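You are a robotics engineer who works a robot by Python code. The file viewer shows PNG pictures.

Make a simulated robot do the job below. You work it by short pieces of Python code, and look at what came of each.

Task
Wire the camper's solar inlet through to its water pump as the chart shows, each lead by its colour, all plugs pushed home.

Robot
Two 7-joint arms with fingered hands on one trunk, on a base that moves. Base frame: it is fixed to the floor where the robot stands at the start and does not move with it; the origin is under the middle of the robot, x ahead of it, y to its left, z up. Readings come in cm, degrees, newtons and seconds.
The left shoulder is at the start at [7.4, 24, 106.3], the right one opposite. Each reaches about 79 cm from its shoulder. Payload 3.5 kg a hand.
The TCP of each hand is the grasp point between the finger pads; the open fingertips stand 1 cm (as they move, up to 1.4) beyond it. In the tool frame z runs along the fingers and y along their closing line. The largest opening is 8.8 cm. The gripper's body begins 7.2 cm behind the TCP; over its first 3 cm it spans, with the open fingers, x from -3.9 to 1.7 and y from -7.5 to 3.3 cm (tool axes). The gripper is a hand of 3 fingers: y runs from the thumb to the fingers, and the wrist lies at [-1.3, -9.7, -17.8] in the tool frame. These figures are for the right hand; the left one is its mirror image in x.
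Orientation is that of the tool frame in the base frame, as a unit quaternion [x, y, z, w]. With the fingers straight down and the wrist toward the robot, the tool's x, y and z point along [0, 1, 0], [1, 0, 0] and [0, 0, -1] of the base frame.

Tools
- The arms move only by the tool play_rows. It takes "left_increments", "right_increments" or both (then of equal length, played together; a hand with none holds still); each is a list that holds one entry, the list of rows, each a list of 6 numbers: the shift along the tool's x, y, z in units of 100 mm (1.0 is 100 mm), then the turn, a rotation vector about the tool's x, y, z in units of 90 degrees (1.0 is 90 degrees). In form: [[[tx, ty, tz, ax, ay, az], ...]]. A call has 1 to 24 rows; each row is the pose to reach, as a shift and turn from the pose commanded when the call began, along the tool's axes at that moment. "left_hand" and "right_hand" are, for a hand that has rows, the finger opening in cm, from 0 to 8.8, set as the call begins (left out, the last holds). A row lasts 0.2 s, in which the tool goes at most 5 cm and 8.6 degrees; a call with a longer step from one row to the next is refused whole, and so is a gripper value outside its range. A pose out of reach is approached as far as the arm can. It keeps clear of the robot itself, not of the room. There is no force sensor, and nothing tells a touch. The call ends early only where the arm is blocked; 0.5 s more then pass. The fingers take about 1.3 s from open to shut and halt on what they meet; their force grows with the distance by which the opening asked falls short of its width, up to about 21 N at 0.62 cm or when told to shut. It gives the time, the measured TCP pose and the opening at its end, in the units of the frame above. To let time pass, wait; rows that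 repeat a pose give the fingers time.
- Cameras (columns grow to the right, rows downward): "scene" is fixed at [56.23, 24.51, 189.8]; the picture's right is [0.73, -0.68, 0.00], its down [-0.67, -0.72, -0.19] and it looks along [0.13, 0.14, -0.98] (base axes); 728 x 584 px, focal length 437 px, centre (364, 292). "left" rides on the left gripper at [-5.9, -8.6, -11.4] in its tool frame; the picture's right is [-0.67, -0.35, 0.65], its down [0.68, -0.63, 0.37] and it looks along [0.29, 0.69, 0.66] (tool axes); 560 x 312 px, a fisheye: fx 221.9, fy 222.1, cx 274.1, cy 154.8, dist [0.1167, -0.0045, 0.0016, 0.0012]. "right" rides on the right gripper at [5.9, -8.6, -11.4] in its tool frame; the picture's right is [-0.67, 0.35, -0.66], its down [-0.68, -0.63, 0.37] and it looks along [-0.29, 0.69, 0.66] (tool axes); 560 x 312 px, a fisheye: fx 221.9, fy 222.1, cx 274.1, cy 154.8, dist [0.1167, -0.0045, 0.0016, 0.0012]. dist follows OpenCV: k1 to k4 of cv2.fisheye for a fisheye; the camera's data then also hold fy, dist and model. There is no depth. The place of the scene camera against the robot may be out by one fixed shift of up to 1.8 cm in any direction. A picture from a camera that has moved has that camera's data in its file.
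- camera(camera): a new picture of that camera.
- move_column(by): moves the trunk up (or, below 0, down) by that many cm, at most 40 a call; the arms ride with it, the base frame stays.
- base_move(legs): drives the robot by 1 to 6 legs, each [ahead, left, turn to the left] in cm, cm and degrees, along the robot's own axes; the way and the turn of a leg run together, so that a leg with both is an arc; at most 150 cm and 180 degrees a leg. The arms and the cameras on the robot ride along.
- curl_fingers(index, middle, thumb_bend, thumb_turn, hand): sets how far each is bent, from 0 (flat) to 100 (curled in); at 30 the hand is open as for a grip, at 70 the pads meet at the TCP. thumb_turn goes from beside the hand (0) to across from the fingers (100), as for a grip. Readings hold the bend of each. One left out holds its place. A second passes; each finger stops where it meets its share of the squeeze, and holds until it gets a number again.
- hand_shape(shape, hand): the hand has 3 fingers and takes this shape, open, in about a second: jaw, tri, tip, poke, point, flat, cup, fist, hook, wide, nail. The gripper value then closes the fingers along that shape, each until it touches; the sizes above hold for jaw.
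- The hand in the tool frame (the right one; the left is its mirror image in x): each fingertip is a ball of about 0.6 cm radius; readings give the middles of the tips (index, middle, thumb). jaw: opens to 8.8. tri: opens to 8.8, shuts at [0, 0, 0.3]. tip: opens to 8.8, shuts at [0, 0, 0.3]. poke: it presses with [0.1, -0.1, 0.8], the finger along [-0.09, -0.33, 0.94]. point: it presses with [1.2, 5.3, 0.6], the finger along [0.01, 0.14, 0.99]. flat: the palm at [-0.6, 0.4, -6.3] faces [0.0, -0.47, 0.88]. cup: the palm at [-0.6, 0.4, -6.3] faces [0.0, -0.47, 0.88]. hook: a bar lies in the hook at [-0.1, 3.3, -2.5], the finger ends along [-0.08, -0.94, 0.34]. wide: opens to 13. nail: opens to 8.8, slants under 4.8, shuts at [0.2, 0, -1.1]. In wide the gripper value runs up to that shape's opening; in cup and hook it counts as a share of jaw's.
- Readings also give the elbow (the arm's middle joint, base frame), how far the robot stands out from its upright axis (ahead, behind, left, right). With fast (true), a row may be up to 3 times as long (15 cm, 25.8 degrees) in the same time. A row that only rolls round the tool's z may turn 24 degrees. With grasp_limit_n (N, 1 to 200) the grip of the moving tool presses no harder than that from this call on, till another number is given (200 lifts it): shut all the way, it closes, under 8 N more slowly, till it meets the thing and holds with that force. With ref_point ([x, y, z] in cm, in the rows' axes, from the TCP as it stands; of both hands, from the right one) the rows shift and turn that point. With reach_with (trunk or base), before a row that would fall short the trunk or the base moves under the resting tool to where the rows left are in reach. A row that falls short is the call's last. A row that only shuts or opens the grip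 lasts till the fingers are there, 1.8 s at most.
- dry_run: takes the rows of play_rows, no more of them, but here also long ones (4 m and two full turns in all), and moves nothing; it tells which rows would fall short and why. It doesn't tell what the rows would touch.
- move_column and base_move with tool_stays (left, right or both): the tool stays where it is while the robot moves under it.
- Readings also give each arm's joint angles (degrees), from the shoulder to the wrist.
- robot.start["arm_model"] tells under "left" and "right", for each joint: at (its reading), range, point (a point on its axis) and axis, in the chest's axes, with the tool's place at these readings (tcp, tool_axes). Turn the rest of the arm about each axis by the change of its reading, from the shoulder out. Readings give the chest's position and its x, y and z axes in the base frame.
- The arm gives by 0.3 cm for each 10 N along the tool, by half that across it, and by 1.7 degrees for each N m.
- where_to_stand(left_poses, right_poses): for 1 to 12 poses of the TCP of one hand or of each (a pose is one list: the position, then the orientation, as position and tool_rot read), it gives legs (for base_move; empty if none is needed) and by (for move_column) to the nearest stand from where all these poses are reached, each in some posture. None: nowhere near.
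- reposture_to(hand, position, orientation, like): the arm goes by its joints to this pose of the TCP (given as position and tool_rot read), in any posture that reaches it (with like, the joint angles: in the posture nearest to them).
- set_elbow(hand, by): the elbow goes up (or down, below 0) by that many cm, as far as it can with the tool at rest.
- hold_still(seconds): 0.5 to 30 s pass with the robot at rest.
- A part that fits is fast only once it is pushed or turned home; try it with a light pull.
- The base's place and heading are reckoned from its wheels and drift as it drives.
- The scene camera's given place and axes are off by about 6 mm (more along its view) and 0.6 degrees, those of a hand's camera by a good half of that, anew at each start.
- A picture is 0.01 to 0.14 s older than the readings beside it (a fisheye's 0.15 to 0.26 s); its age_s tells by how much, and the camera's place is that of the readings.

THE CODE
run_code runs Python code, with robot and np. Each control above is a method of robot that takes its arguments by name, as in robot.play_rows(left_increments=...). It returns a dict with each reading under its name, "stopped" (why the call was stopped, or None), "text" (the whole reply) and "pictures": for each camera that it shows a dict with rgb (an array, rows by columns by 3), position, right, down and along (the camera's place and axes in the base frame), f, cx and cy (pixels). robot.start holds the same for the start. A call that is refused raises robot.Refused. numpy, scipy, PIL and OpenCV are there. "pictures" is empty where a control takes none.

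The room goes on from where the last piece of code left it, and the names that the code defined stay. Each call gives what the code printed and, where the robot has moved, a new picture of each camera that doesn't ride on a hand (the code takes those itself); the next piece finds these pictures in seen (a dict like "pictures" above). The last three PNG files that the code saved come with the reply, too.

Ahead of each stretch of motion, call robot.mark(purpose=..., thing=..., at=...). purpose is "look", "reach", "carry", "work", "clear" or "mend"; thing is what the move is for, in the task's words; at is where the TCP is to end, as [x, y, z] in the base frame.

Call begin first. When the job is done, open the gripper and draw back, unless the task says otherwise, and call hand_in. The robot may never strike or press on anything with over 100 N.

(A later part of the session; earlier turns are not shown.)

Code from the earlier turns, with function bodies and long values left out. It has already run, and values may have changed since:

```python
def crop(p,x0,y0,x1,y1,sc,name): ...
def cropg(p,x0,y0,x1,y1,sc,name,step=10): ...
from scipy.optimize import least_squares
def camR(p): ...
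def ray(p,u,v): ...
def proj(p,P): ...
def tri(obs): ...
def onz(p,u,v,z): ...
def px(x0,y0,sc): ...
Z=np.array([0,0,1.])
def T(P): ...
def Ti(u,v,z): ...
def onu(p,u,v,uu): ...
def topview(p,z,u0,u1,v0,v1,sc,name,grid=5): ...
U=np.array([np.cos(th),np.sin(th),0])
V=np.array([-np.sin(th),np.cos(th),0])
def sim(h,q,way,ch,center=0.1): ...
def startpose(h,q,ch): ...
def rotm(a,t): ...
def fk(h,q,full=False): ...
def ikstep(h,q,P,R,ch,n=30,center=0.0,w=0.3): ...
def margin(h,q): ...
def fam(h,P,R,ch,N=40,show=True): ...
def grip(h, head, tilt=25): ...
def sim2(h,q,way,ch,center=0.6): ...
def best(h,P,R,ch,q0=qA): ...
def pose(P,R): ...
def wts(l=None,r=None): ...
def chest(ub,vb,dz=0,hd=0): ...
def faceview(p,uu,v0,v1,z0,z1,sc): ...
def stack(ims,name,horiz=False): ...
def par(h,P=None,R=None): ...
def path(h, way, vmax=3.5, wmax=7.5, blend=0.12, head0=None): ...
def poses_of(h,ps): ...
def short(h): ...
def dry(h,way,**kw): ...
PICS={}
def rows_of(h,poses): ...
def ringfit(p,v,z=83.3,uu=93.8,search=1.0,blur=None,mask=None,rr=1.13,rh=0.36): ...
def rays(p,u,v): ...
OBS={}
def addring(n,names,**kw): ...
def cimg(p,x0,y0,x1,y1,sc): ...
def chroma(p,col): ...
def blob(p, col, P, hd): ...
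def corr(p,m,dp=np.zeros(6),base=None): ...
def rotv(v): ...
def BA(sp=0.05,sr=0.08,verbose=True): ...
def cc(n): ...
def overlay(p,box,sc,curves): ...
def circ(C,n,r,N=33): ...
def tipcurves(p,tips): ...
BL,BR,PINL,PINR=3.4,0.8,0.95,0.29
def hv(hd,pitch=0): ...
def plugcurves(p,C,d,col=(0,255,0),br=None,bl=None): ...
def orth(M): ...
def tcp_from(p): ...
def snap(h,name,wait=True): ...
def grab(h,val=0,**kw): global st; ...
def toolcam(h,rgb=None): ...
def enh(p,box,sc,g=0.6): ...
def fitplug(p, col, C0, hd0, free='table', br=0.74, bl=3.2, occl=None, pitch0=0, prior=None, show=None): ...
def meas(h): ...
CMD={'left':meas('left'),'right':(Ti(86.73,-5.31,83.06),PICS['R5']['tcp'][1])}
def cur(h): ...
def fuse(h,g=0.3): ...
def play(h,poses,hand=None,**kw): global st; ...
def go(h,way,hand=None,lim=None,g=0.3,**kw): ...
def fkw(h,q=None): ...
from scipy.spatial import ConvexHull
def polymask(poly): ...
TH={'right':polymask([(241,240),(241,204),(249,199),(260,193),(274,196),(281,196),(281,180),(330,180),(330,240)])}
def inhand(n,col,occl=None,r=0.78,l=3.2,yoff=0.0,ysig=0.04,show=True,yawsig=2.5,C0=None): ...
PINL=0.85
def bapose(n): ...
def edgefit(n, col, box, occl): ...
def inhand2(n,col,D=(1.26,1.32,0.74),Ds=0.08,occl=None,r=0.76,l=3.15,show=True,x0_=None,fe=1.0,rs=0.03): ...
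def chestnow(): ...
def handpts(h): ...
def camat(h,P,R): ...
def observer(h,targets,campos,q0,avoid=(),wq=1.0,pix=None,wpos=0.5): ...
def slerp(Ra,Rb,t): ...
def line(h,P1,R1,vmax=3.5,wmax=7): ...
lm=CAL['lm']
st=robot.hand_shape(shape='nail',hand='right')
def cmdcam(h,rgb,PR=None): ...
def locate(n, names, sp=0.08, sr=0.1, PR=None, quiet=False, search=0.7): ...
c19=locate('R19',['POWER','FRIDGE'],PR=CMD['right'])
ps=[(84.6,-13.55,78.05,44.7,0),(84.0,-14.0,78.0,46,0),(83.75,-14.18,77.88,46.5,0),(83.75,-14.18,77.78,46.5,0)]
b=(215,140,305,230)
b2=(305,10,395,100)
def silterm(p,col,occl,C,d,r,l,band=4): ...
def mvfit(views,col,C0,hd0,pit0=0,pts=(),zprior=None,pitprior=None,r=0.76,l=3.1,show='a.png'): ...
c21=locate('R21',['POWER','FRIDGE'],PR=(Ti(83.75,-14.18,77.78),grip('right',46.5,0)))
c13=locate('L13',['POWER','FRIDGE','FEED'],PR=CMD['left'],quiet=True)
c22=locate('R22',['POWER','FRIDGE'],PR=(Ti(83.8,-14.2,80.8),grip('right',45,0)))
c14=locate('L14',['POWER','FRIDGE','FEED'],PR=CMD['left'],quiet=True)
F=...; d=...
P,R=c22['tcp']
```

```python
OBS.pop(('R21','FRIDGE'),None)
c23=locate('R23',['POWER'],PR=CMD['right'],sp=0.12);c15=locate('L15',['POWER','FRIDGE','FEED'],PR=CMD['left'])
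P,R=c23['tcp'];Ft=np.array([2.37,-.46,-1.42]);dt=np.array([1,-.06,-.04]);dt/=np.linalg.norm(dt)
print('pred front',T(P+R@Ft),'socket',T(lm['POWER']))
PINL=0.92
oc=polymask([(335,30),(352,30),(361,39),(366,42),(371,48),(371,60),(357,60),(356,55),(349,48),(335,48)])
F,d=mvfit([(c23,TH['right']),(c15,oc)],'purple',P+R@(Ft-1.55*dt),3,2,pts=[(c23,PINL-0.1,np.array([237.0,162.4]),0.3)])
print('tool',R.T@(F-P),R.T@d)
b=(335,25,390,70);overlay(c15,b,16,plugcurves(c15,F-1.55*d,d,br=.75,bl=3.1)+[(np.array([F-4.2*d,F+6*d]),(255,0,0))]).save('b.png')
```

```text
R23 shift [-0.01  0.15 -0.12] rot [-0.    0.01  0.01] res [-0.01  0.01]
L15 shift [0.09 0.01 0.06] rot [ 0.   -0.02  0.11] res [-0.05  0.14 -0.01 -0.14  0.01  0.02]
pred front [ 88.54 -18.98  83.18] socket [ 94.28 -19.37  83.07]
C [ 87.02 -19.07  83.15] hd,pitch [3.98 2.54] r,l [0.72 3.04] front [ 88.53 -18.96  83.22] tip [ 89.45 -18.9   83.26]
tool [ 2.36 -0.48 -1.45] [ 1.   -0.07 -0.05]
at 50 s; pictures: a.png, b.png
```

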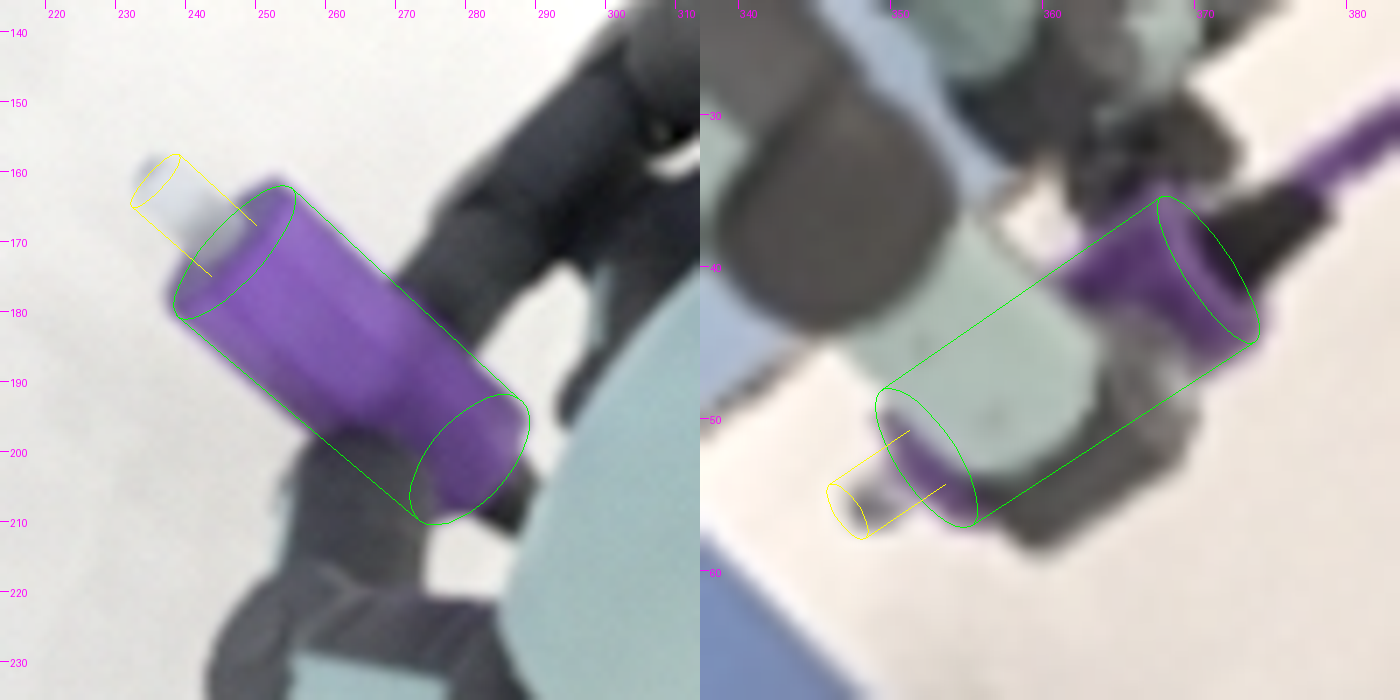

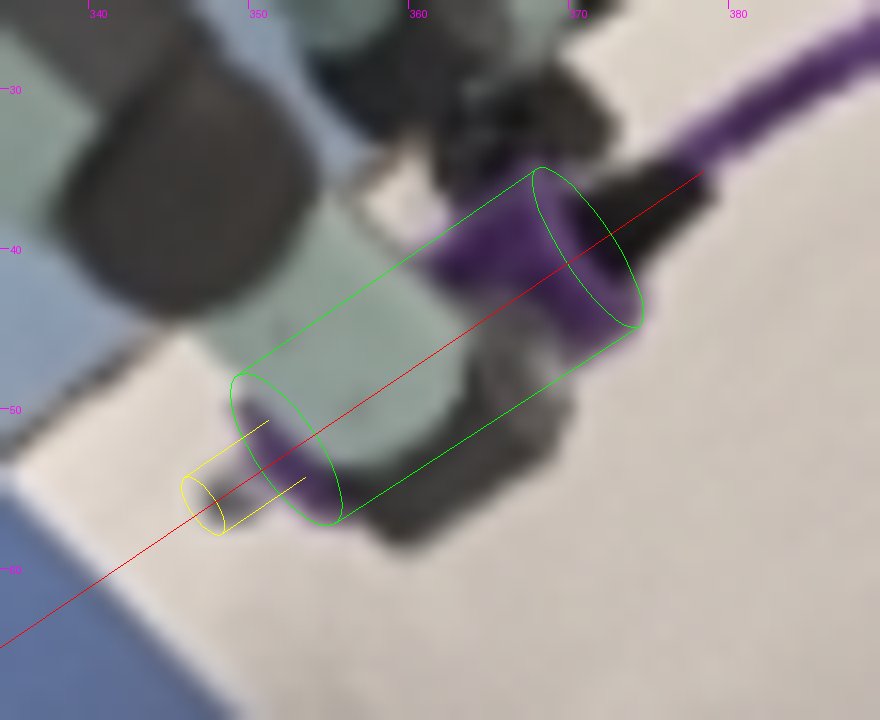

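```python
CMD['right']=c23['tcp']
IH={'right':(R.T@(F-P),R.T@d)}
def tcpfor(h,sock,gap,hd,tilt=0,off=(0,0)):
    # TCP that puts the pin's tip 'gap' cm before the socket's mouth
    Rg=grip(h,hd,tilt);Ft,dt=IH[h];return (*T(lm[sock]-gap*U+off[0]*V+off[1]*Z-Rg@(Ft+0.88*dt)),hd,tilt)
print(tcpfor('right','POWER',0.6,-2))
go('right',[tcpfor('right','POWER',0.6,-2)],vmax=1.3,g=0)
snap('right','R24');snap('left','L16');print(st['right_fingertips'])
crop(PICS['R24'],0,0,560,312,2.5,'r.png')
c16=locate('L16',['FRIDGE','FEED'],PR=c15['tcp'],sp=.03,sr=.03);P,R=CMD['right'];Ft,dt=IH['right']
b=(305,40,365,90);overlay(c16,b,16,plugcurves(c16,P+R@(Ft-1.55*dt),R@dt,br=.75,bl=3.1)+[(np.array([lm['POWER']-5*U,lm['POWER']]),(255,0,0)),(circ(lm['POWER'],U,1.11),(255,0,0))]).save('b.png')
```

```text
(np.float64(90.41968880741246), np.float64(-19.796538688208717), np.float64(81.57634798652694), -2, 0)
right t 51.8 stopped None [ 90.42 -19.8   81.58  -2.     0.  ] open 0.95 q [126.4, 50.5, -111.0, 62.3, -130.9, 119.2, -95.9] elbow [ 63.38 -22.26 105.49]
   meas-cmd [-0.08 -0.04  0.01] rot [0.03 0.13 0.38]
[[0.39, 0.93, -1.12], [-0.75, -0.31, -4.87], [0.19, -1.29, -1.17]]
L16 shift [-0.01  0.    0.01] rot [-0.01 -0.    0.  ] res [-0.04 -0.09  0.02  0.06]
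at 52 s; pictures: scene, r.png, b.png
```

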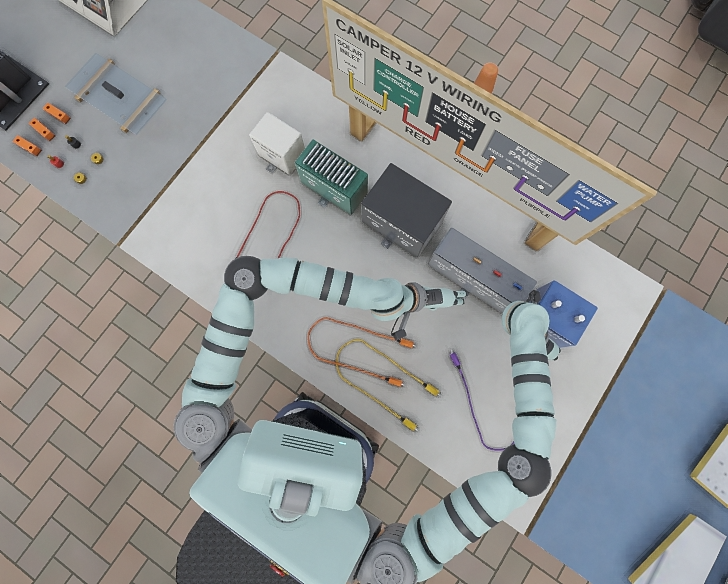

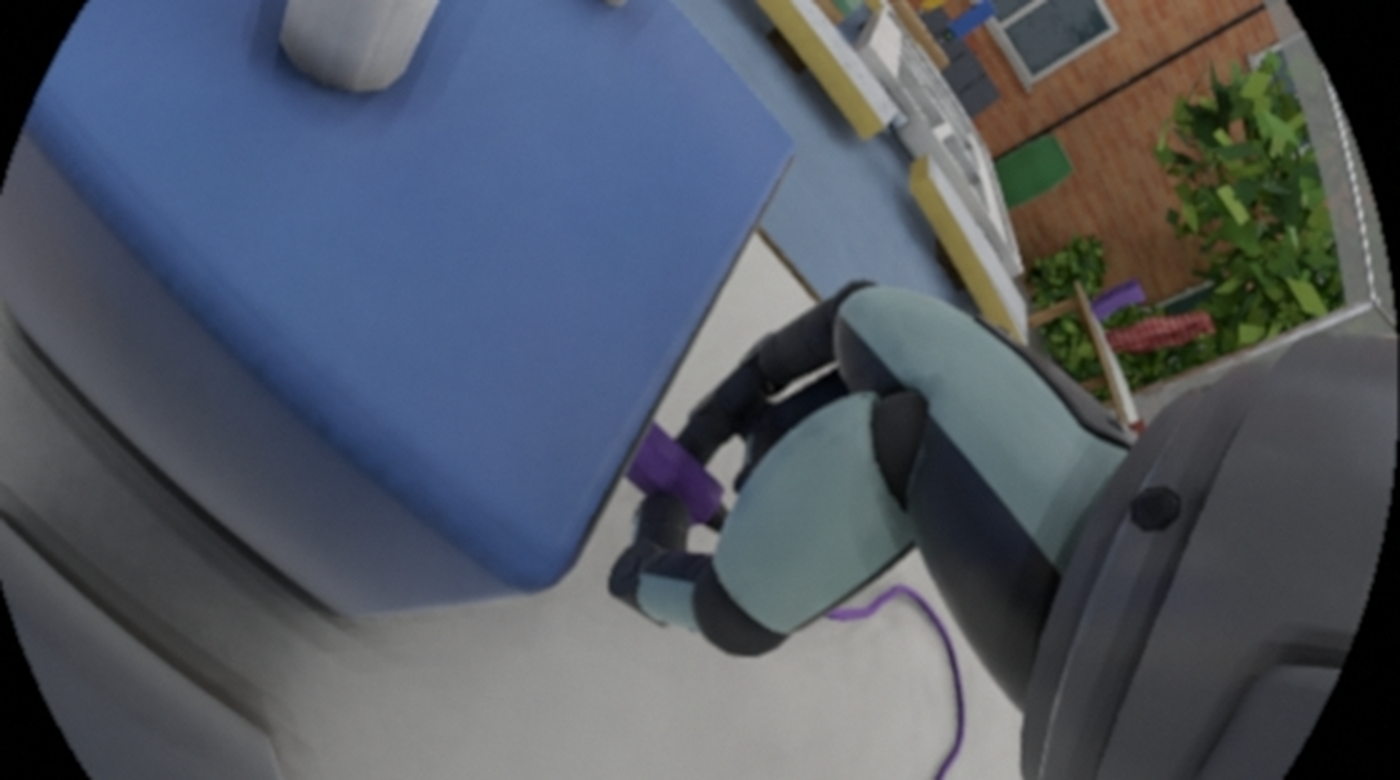

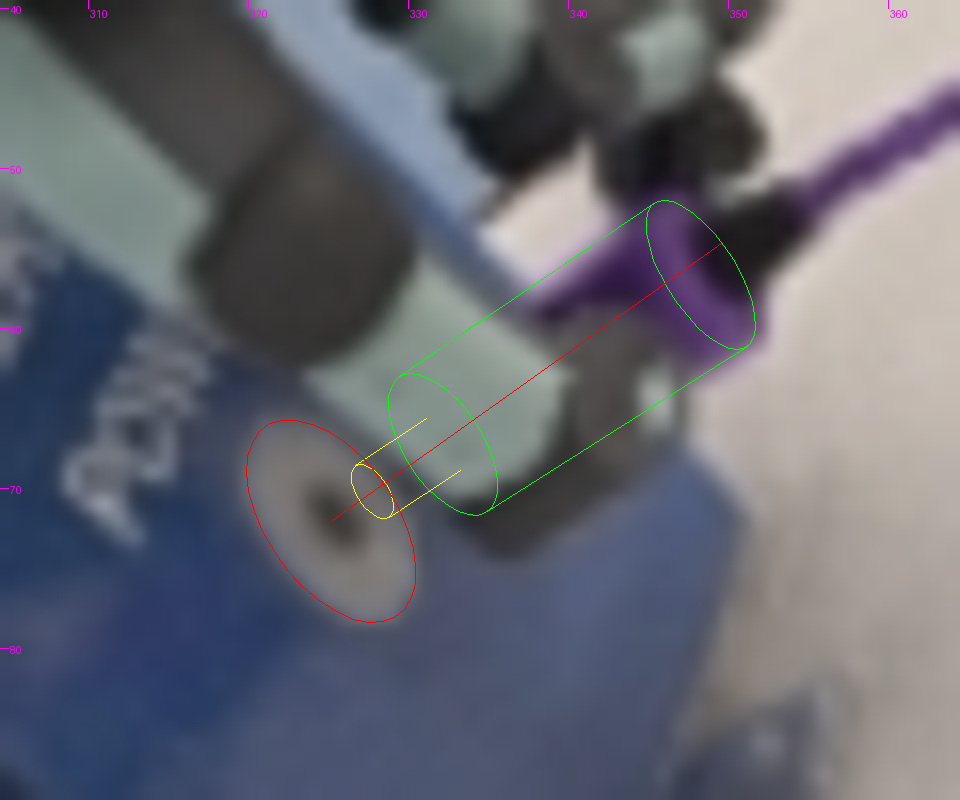

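```python
robot.mark(purpose='work',thing='purple plug, push home in POWER',at=Ti(*tcpfor('right','POWER',-0.95,-2)[:3]).tolist())
def obsview(n,h,c,sock,b,sc=16):
    c=dict(c);c['rgb']=PICS[n]['rgb'];P,R=CMD[h];Ft,dt=IH[h]
    return overlay(c,b,sc,plugcurves(c,P+R@(Ft-1.55*dt),R@dt,br=.75,bl=3.1)+[(np.array([lm[sock]-5*U,lm[sock]]),(255,0,0)),(circ(lm[sock],U,1.11),(255,0,0))])
play('right',poses_of('right',[tcpfor('right','POWER',g,-2) for g in(0.4,0.15,-0.05,-0.25,-0.45)]));short('right');print(st['right_fingertips'])
snap('right','R25');snap('left','L17')
obsview('L17','right',c16,'POWER',(305,40,365,90)).save('b.png')
b=(215,140,305,230);stack([overlay(enh(PICS[n],b,1),b,7,[]) for n in('R24','R25')],'a.png',True)
```

```text
right t 53.4 stopped None [ 91.47 -19.8   81.58  -2.     0.  ] open 0.89 q [125.6, 47.9, -111.2, 56.5, -130.2, 118.9, -98.4] elbow [ 64.02 -20.76 104.82]
[[0.33, 0.93, -0.95], [-0.66, -0.23, -4.99], [0.11, -1.31, -1.27]]
at 53 s; pictures: scene, b.png, a.png
```

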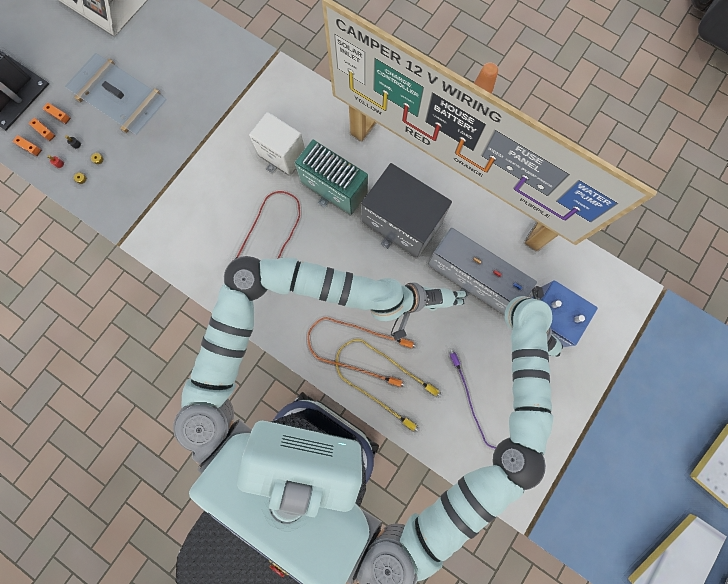

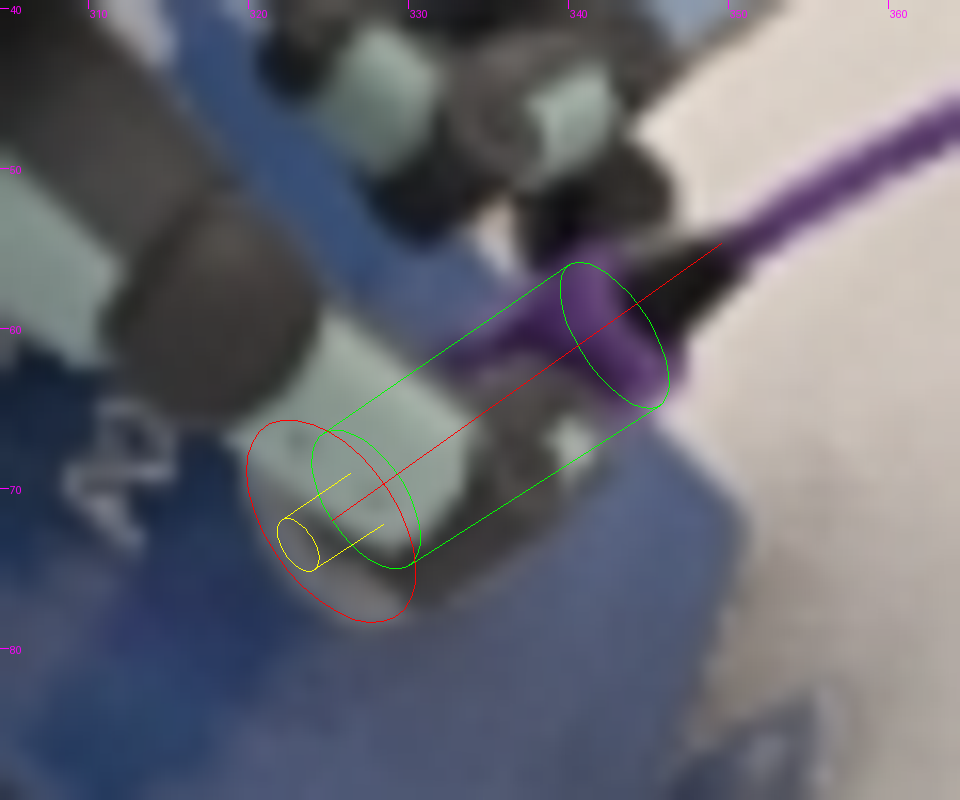

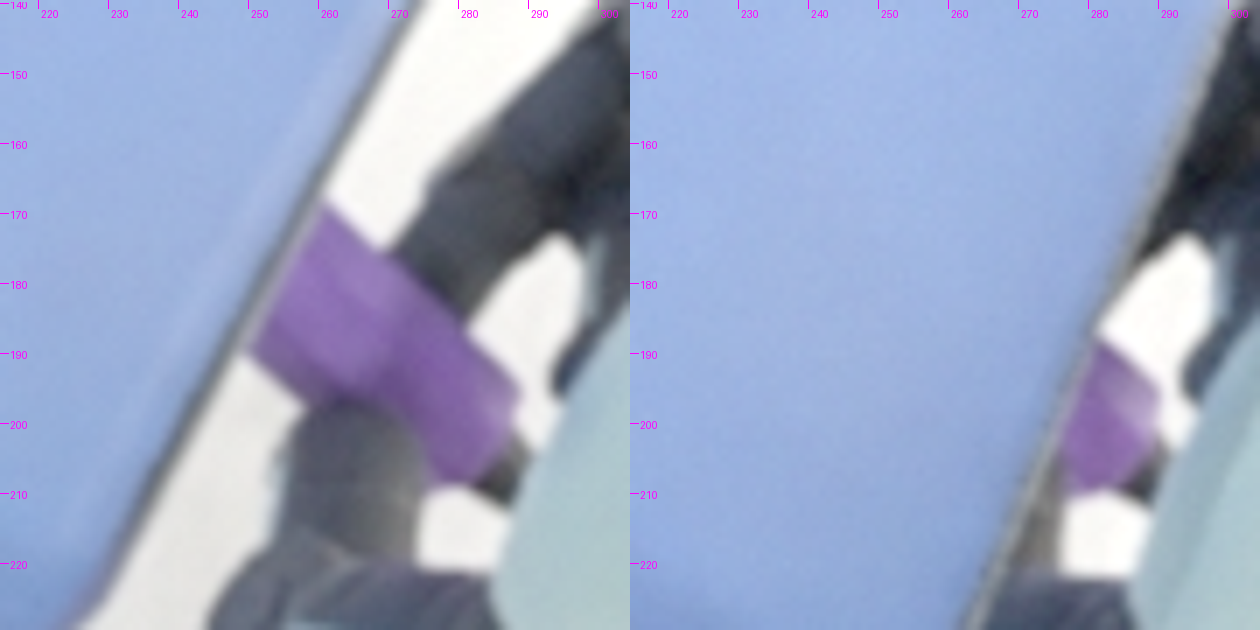

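```python
play('right',poses_of('right',[tcpfor('right','POWER',g,-2) for g in(-0.6,-0.75,-0.9,-1.05,-1.15)]));short('right');print(st['right_fingertips'])
snap('right','R26');snap('left','L18')
stack([obsview(n,'right',c16,'POWER',(315,42,360,87),11) for n in('L16','L17','L18')],'b.png',True)
crop(PICS['R26'],0,0,560,312,2.5,'r.png')
```

```text
right t 54.6 stopped None [ 92.17 -19.8   81.58  -2.     0.  ] open 0.77 q [124.9, 46.2, -111.3, 52.8, -129.9, 118.4, -100.1] elbow [ 64.23 -20.03 104.33]
[[0.45, 0.82, -1.07], [-0.66, -0.23, -4.99], [0.11, -1.31, -1.27]]
at 55 s; pictures: scene, b.png, r.png
```

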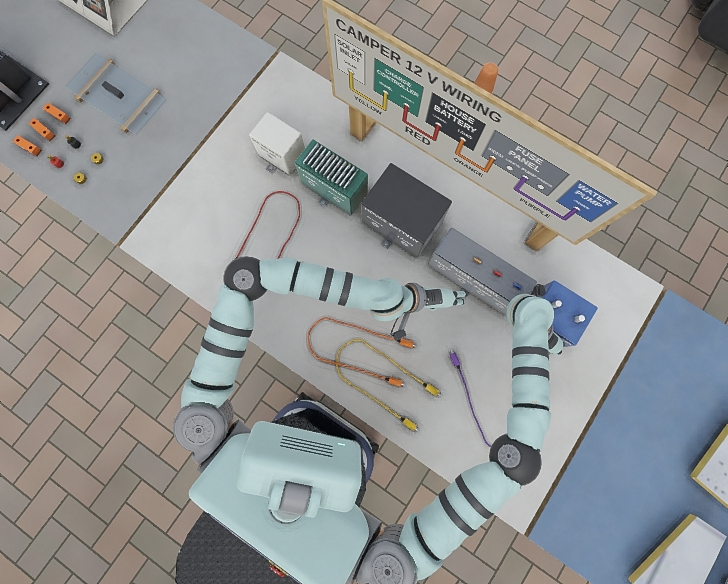

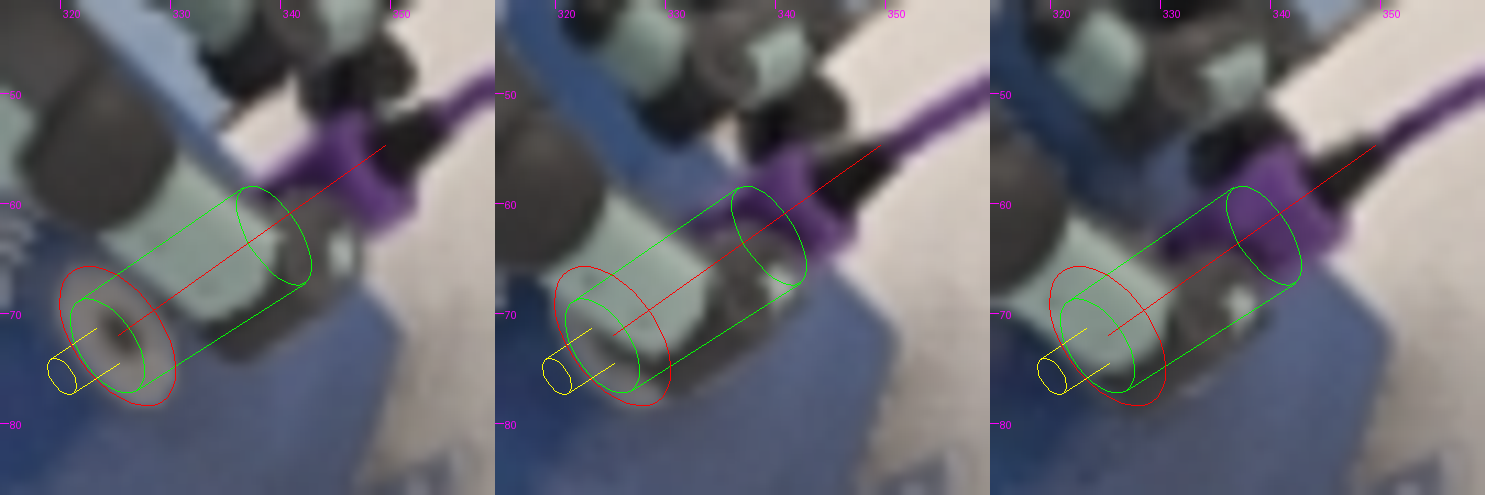

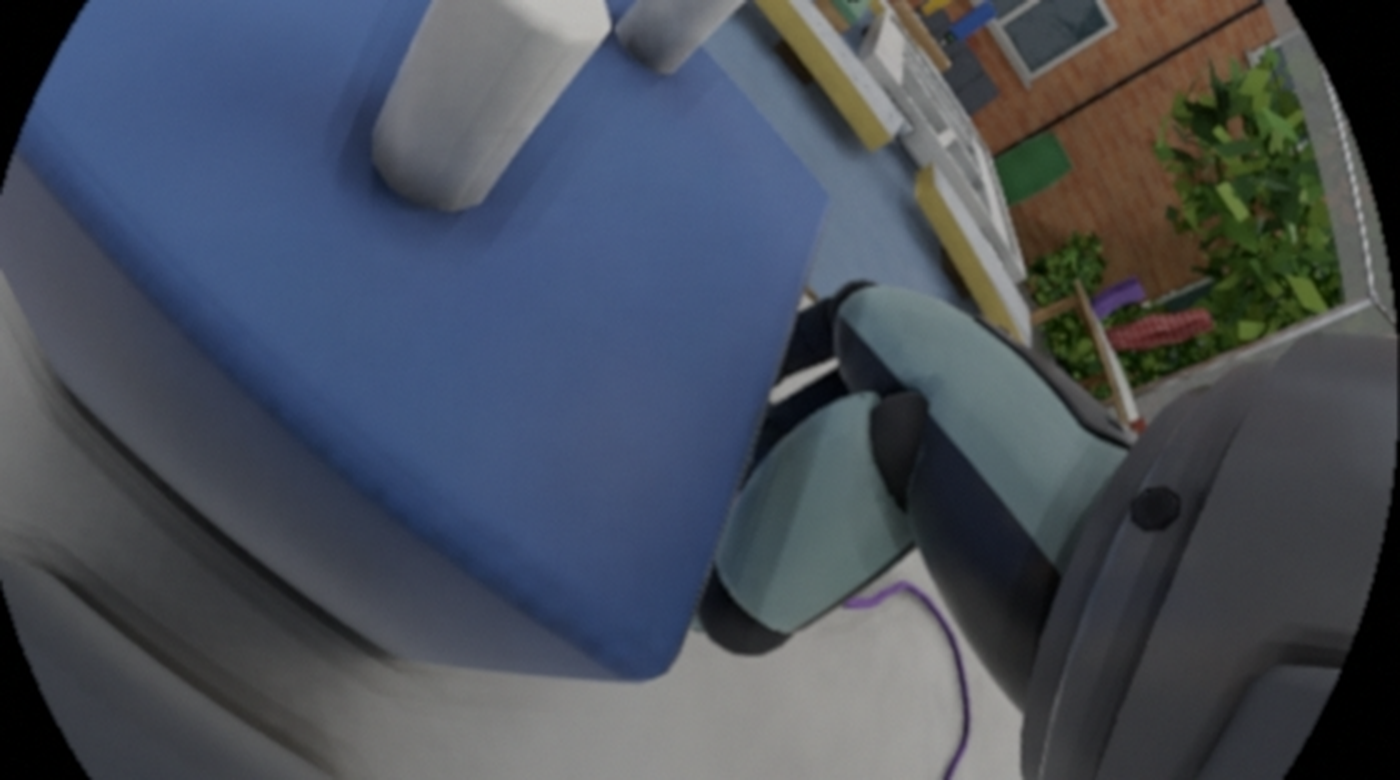

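```python
play('right',poses_of('right',[tcpfor('right','POWER',g,-2) for g in(-1.05,-1.0,-1.0,-1.0)]),hand=0,grasp_limit_n=200);short('right');print(st['right_fingertips'])
snap('left','L19')
play('right',poses_of('right',[tcpfor('right','POWER',g,-2) for g in(-1.15,-1.3,-1.4)]));short('right');print(st['right_fingertips'])
snap('right','R27');snap('left','L20')
stack([obsview(n,'right',c16,'POWER',(315,42,360,87),11) for n in('L18','L19','L20')],'b.png',True)
crop(PICS['L20'],260,0,400,120,8,'l.png')
```

```text
right t 55.4 stopped None [ 92.02 -19.8   81.58  -2.     0.  ] open 0.7 q [125.1, 46.6, -111.3, 53.6, -130.0, 118.5, -99.8] elbow [ 64.1  -20.43 104.3 ]
[[0.3, 0.68, -1.09], [-0.62, -0.2, -4.89], [0.11, -1.31, -1.27]]
right t 56.3 stopped None [ 92.42 -19.8   81.58  -2.     0.  ] open 0.7 q [124.7, 45.6, -111.3, 51.6, -129.8, 118.3, -100.6] elbow [ 64.22 -19.97 104.28]
[[0.3, 0.68, -1.09], [-0.7, -0.14, -4.98], [0.02, -1.19, -1.26]]
at 56 s; pictures: scene, b.png, l.png
```

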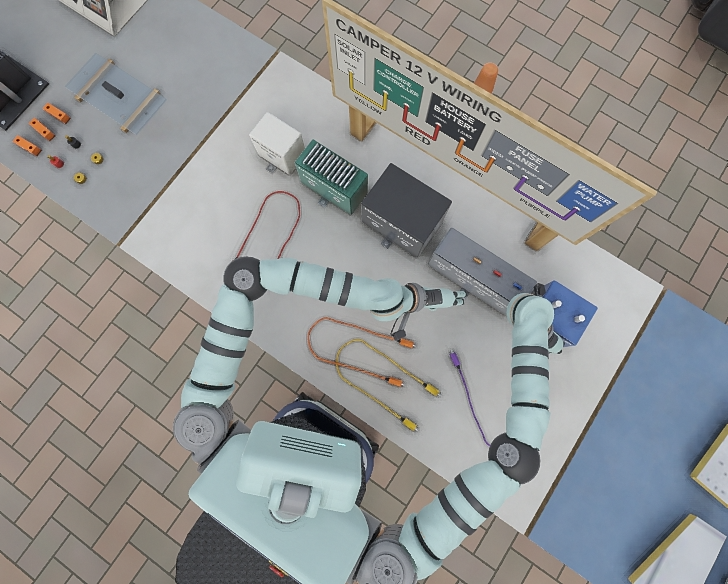

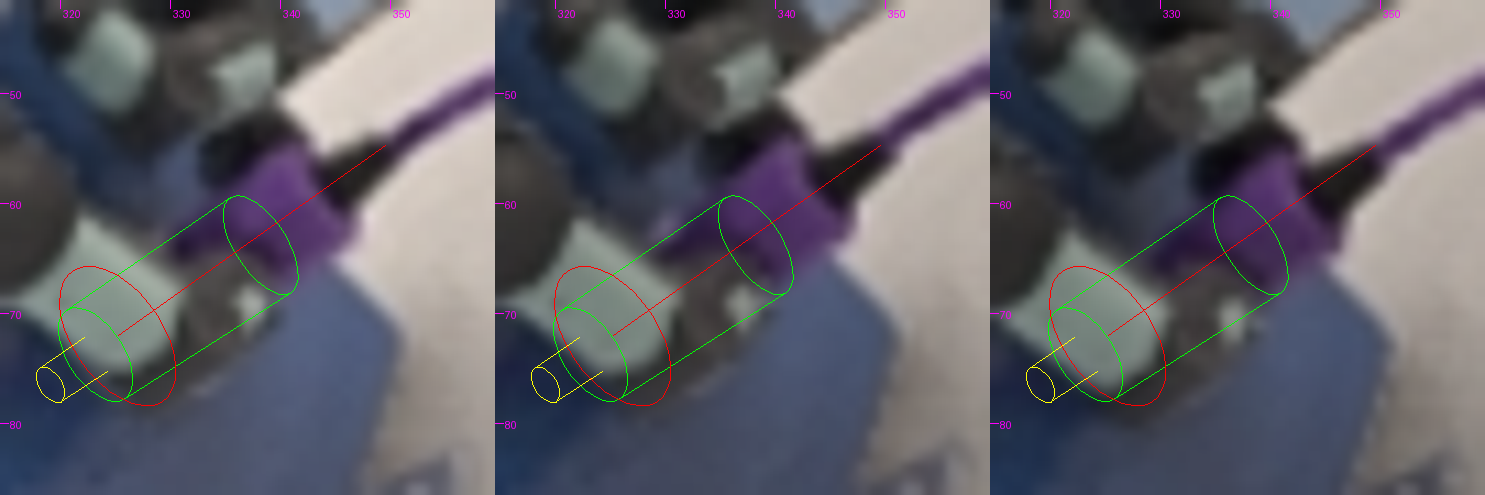

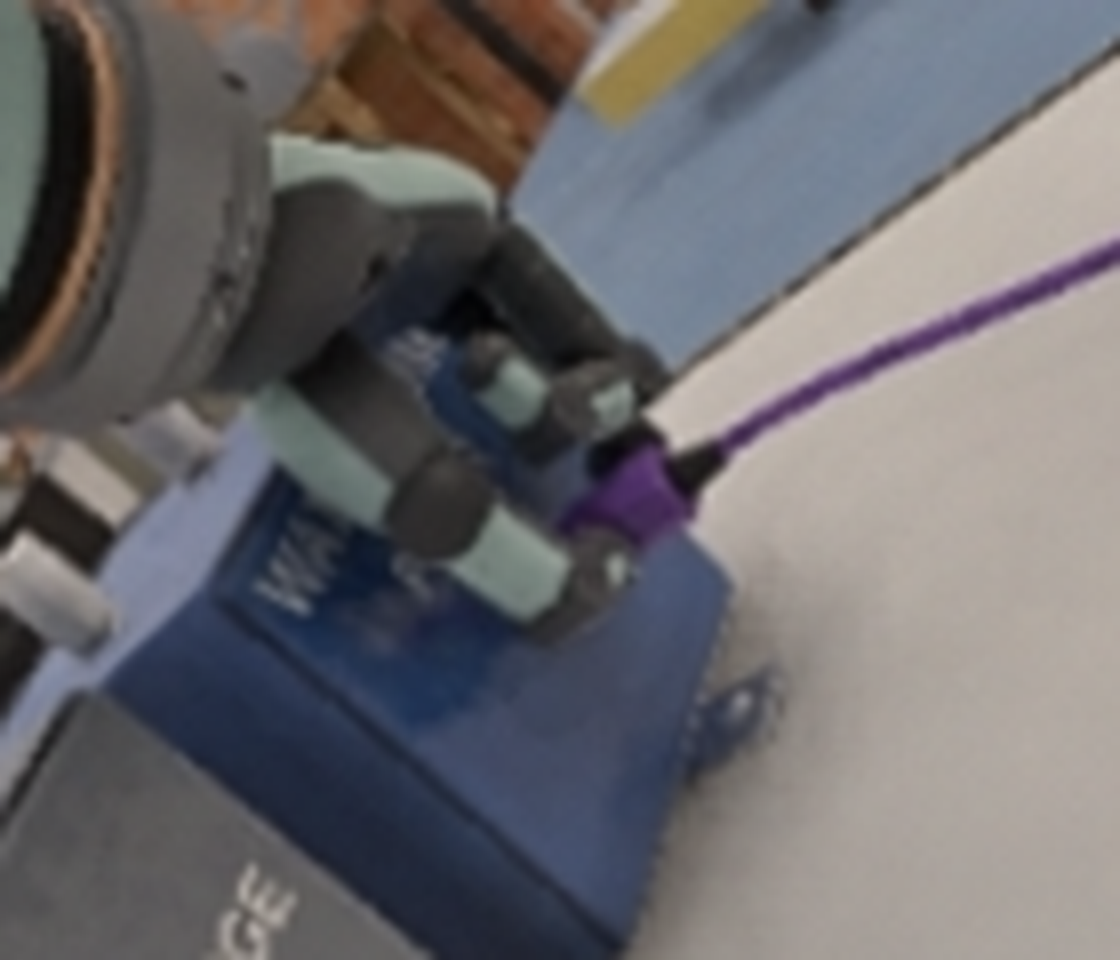

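```python
play('right',poses_of('right',[tcpfor('right','POWER',g,-2) for g in(-1.3,-1.25,-1.25,-1.25,-1.1,-0.9,-0.75)]),hand=0,grasp_limit_n=2);short('right');print(st['right_fingertips'])
snap('right','R28');snap('left','L21')
stack([obsview(n,'right',c16,'POWER',(315,42,360,87),11) for n in('L17','L20','L21')],'b.png',True)
```

```text
right t 58.0 stopped None [ 91.77 -19.8   81.58  -2.     0.  ] open 0.72 q [125.4, 47.0, -111.4, 54.5, -130.0, 118.6, -99.3] elbow [ 64.32 -20.59 104.76]
[[0.33, 0.87, -1.01], [-0.69, -0.33, -4.34], [0.35, -1.38, -1.1]]
at 58 s; pictures: scene, b.png
```

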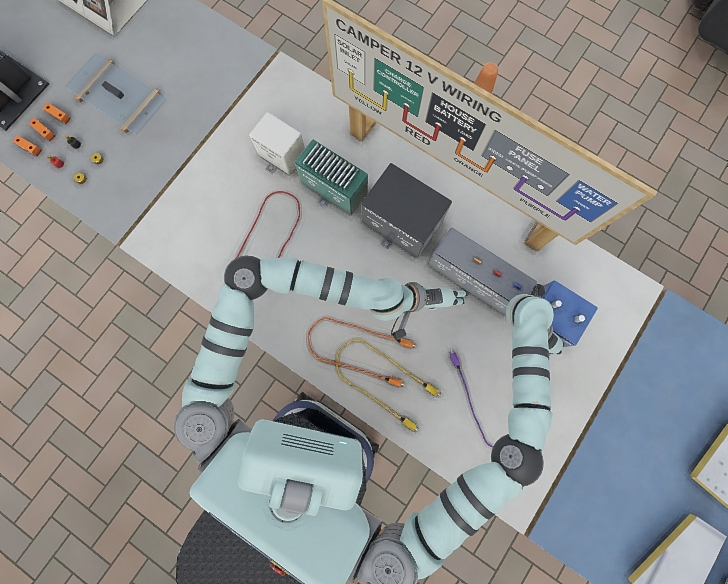

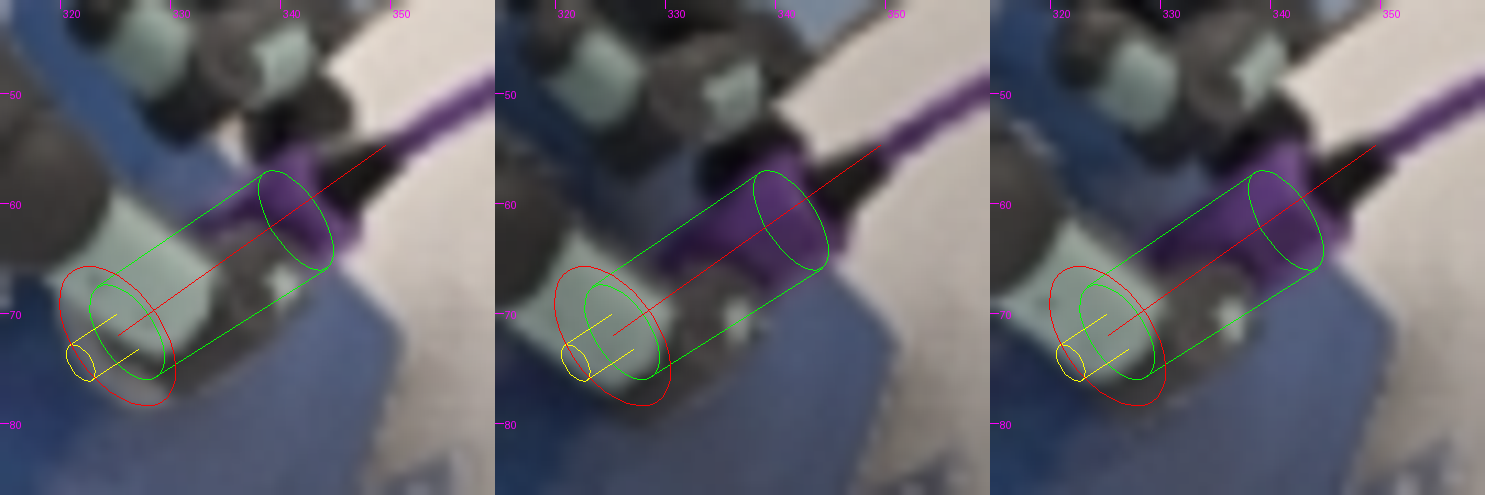

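```python
play('right',poses_of('right',[tcpfor('right','POWER',g,-2) for g in(-0.6,-0.4,-0.2,-0.1)]));short('right');print(st['right_fingertips'])
snap('right','R29');snap('left','L22')
stack([obsview(n,'right',c16,'POWER',(315,42,360,87),11) for n in('L17','L21','L22')],'b.png',True)
b=(215,140,305,230);stack([overlay(enh(PICS[n],b,1),b,7,[]) for n in('R25','R29')],'a.png',True)
```

```text
right t 59.0 stopped None [ 91.12 -19.8   81.58  -2.     0.  ] open 0.72 q [125.9, 48.4, -111.4, 57.7, -130.2, 118.8, -97.7] elbow [ 63.97 -21.01 105.23]
[[0.33, 0.87, -1.01], [-0.69, -0.33, -4.34], [0.35, -1.38, -1.1]]
at 59 s; pictures: scene, b.png, a.png
```

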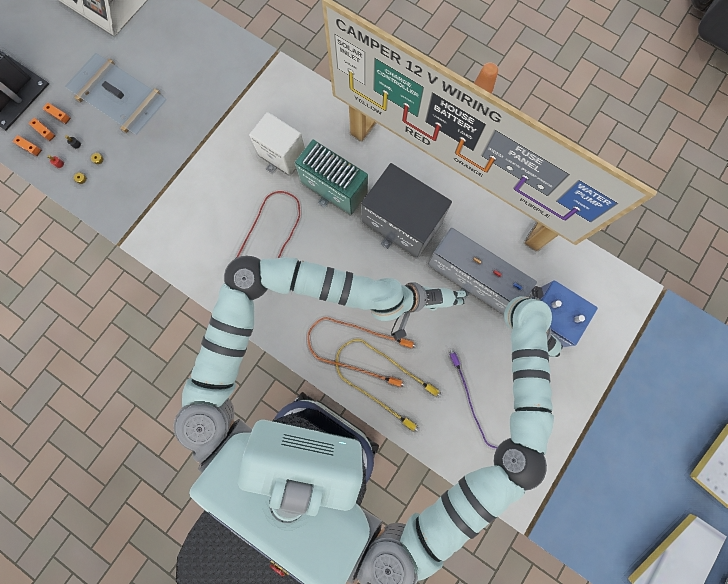

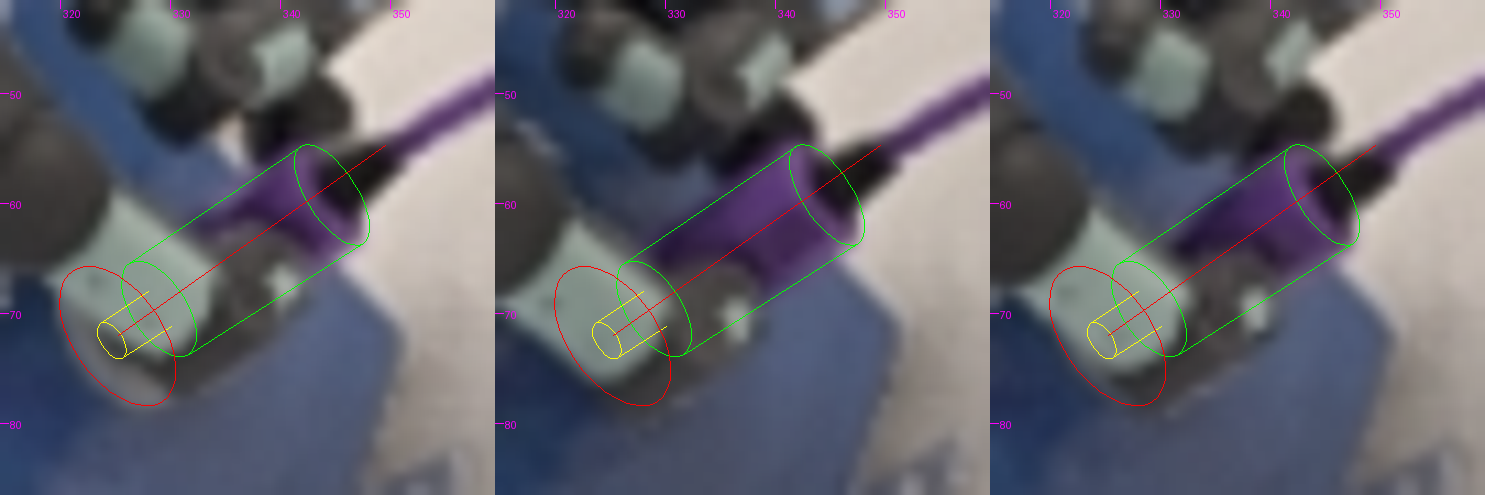

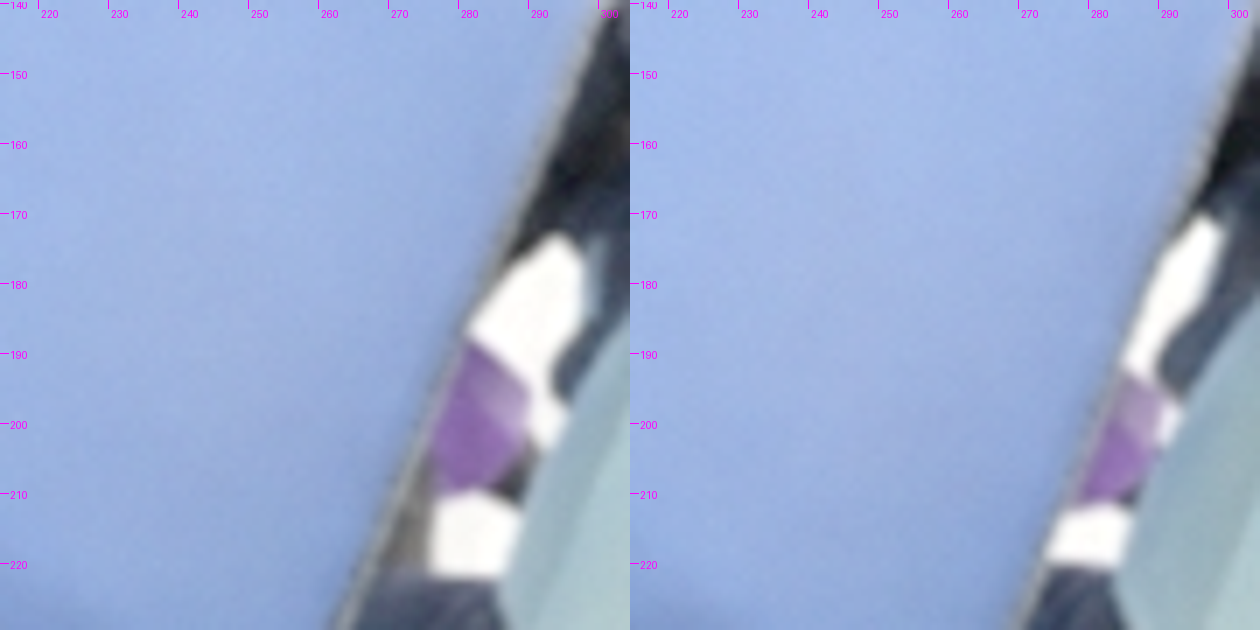

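```python
print(par('right',*fkw('right')),st['chest position'])
grab('right',2.3)
snap('right','R30');snap('left','L23');print(par('right',*fkw('right')),st['chest position'])
def sockview(n,c,sock,b,sc=16,g=None):
    c=dict(c);c['rgb']=PICS[n]['rgb'];S=lm[sock];cv=[(np.array([S-5*U,S]),(255,0,0)),(circ(S,U,1.11),(255,0,0))]
    if g is not None: cv+=plugcurves(c,S-(g+1.53)*U,U,br=.75,bl=3.06)[:4]
    return overlay(c,b,sc,cv)
stack([sockview('L22',c16,'POWER',(315,42,360,87),15,0),sockview('L23',c16,'POWER',(315,42,360,87),15,0)],'b.png',True)
```

```text
[ 91.13 -20.02  81.99  -2.12   0.19] [26.85, 16.2, 96.28]
right t 61.0 stopped None [ 91.12 -19.8   81.58  -2.     0.  ] open 2.32 q [125.9, 48.7, -111.4, 58.3, -130.2, 118.8, -97.4] elbow [ 63.47 -21.53 105.33]
[[0.22, 1.83, -1.09], [-0.71, -0.36, -4.04], [0.15, -1.79, -1.22]]
[ 90.96 -20.06  81.93  -2.15   0.13] [26.83, 16.19, 96.29]
at 61 s; pictures: scene, b.png
```

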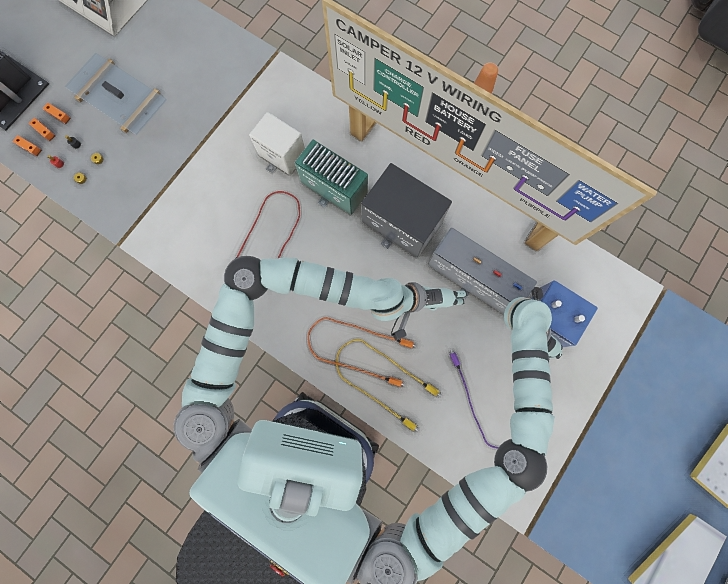

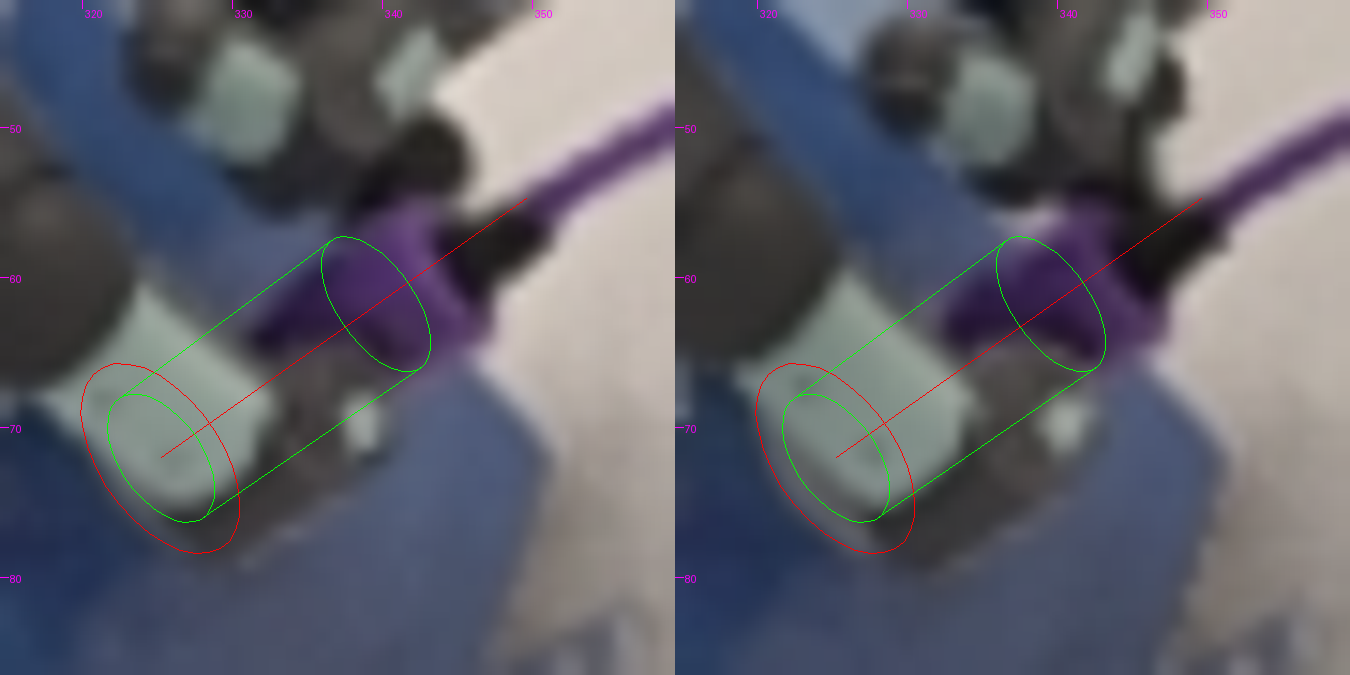

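```python
go('right',[(89.35,-19.42,81.9,-1,0)],vmax=0.8,g=0)
snap('right','R31');snap('left','L24');print(par('right',*fkw('right')))
stack([sockview('L24',c16,'POWER',(315,40,365,90),15,None),overlay(enh(PICS['R31'],(200,130,305,235),1),(200,130,305,235),7,[])],'b.png',True)
```

```text
right t 62.2 stopped None [ 89.35 -19.42  81.9   -1.     0.  ] open 2.32 q [127.9, 52.5, -111.4, 67.0, -130.8, 119.5, -94.0] elbow [ 62.79 -23.03 106.39]
   meas-cmd [ 0.03 -0.13  0.16] rot [ 0.18 -0.    0.07]
[ 89.12 -19.68  82.38  -1.13   0.26]
at 62 s; pictures: scene, b.png
```

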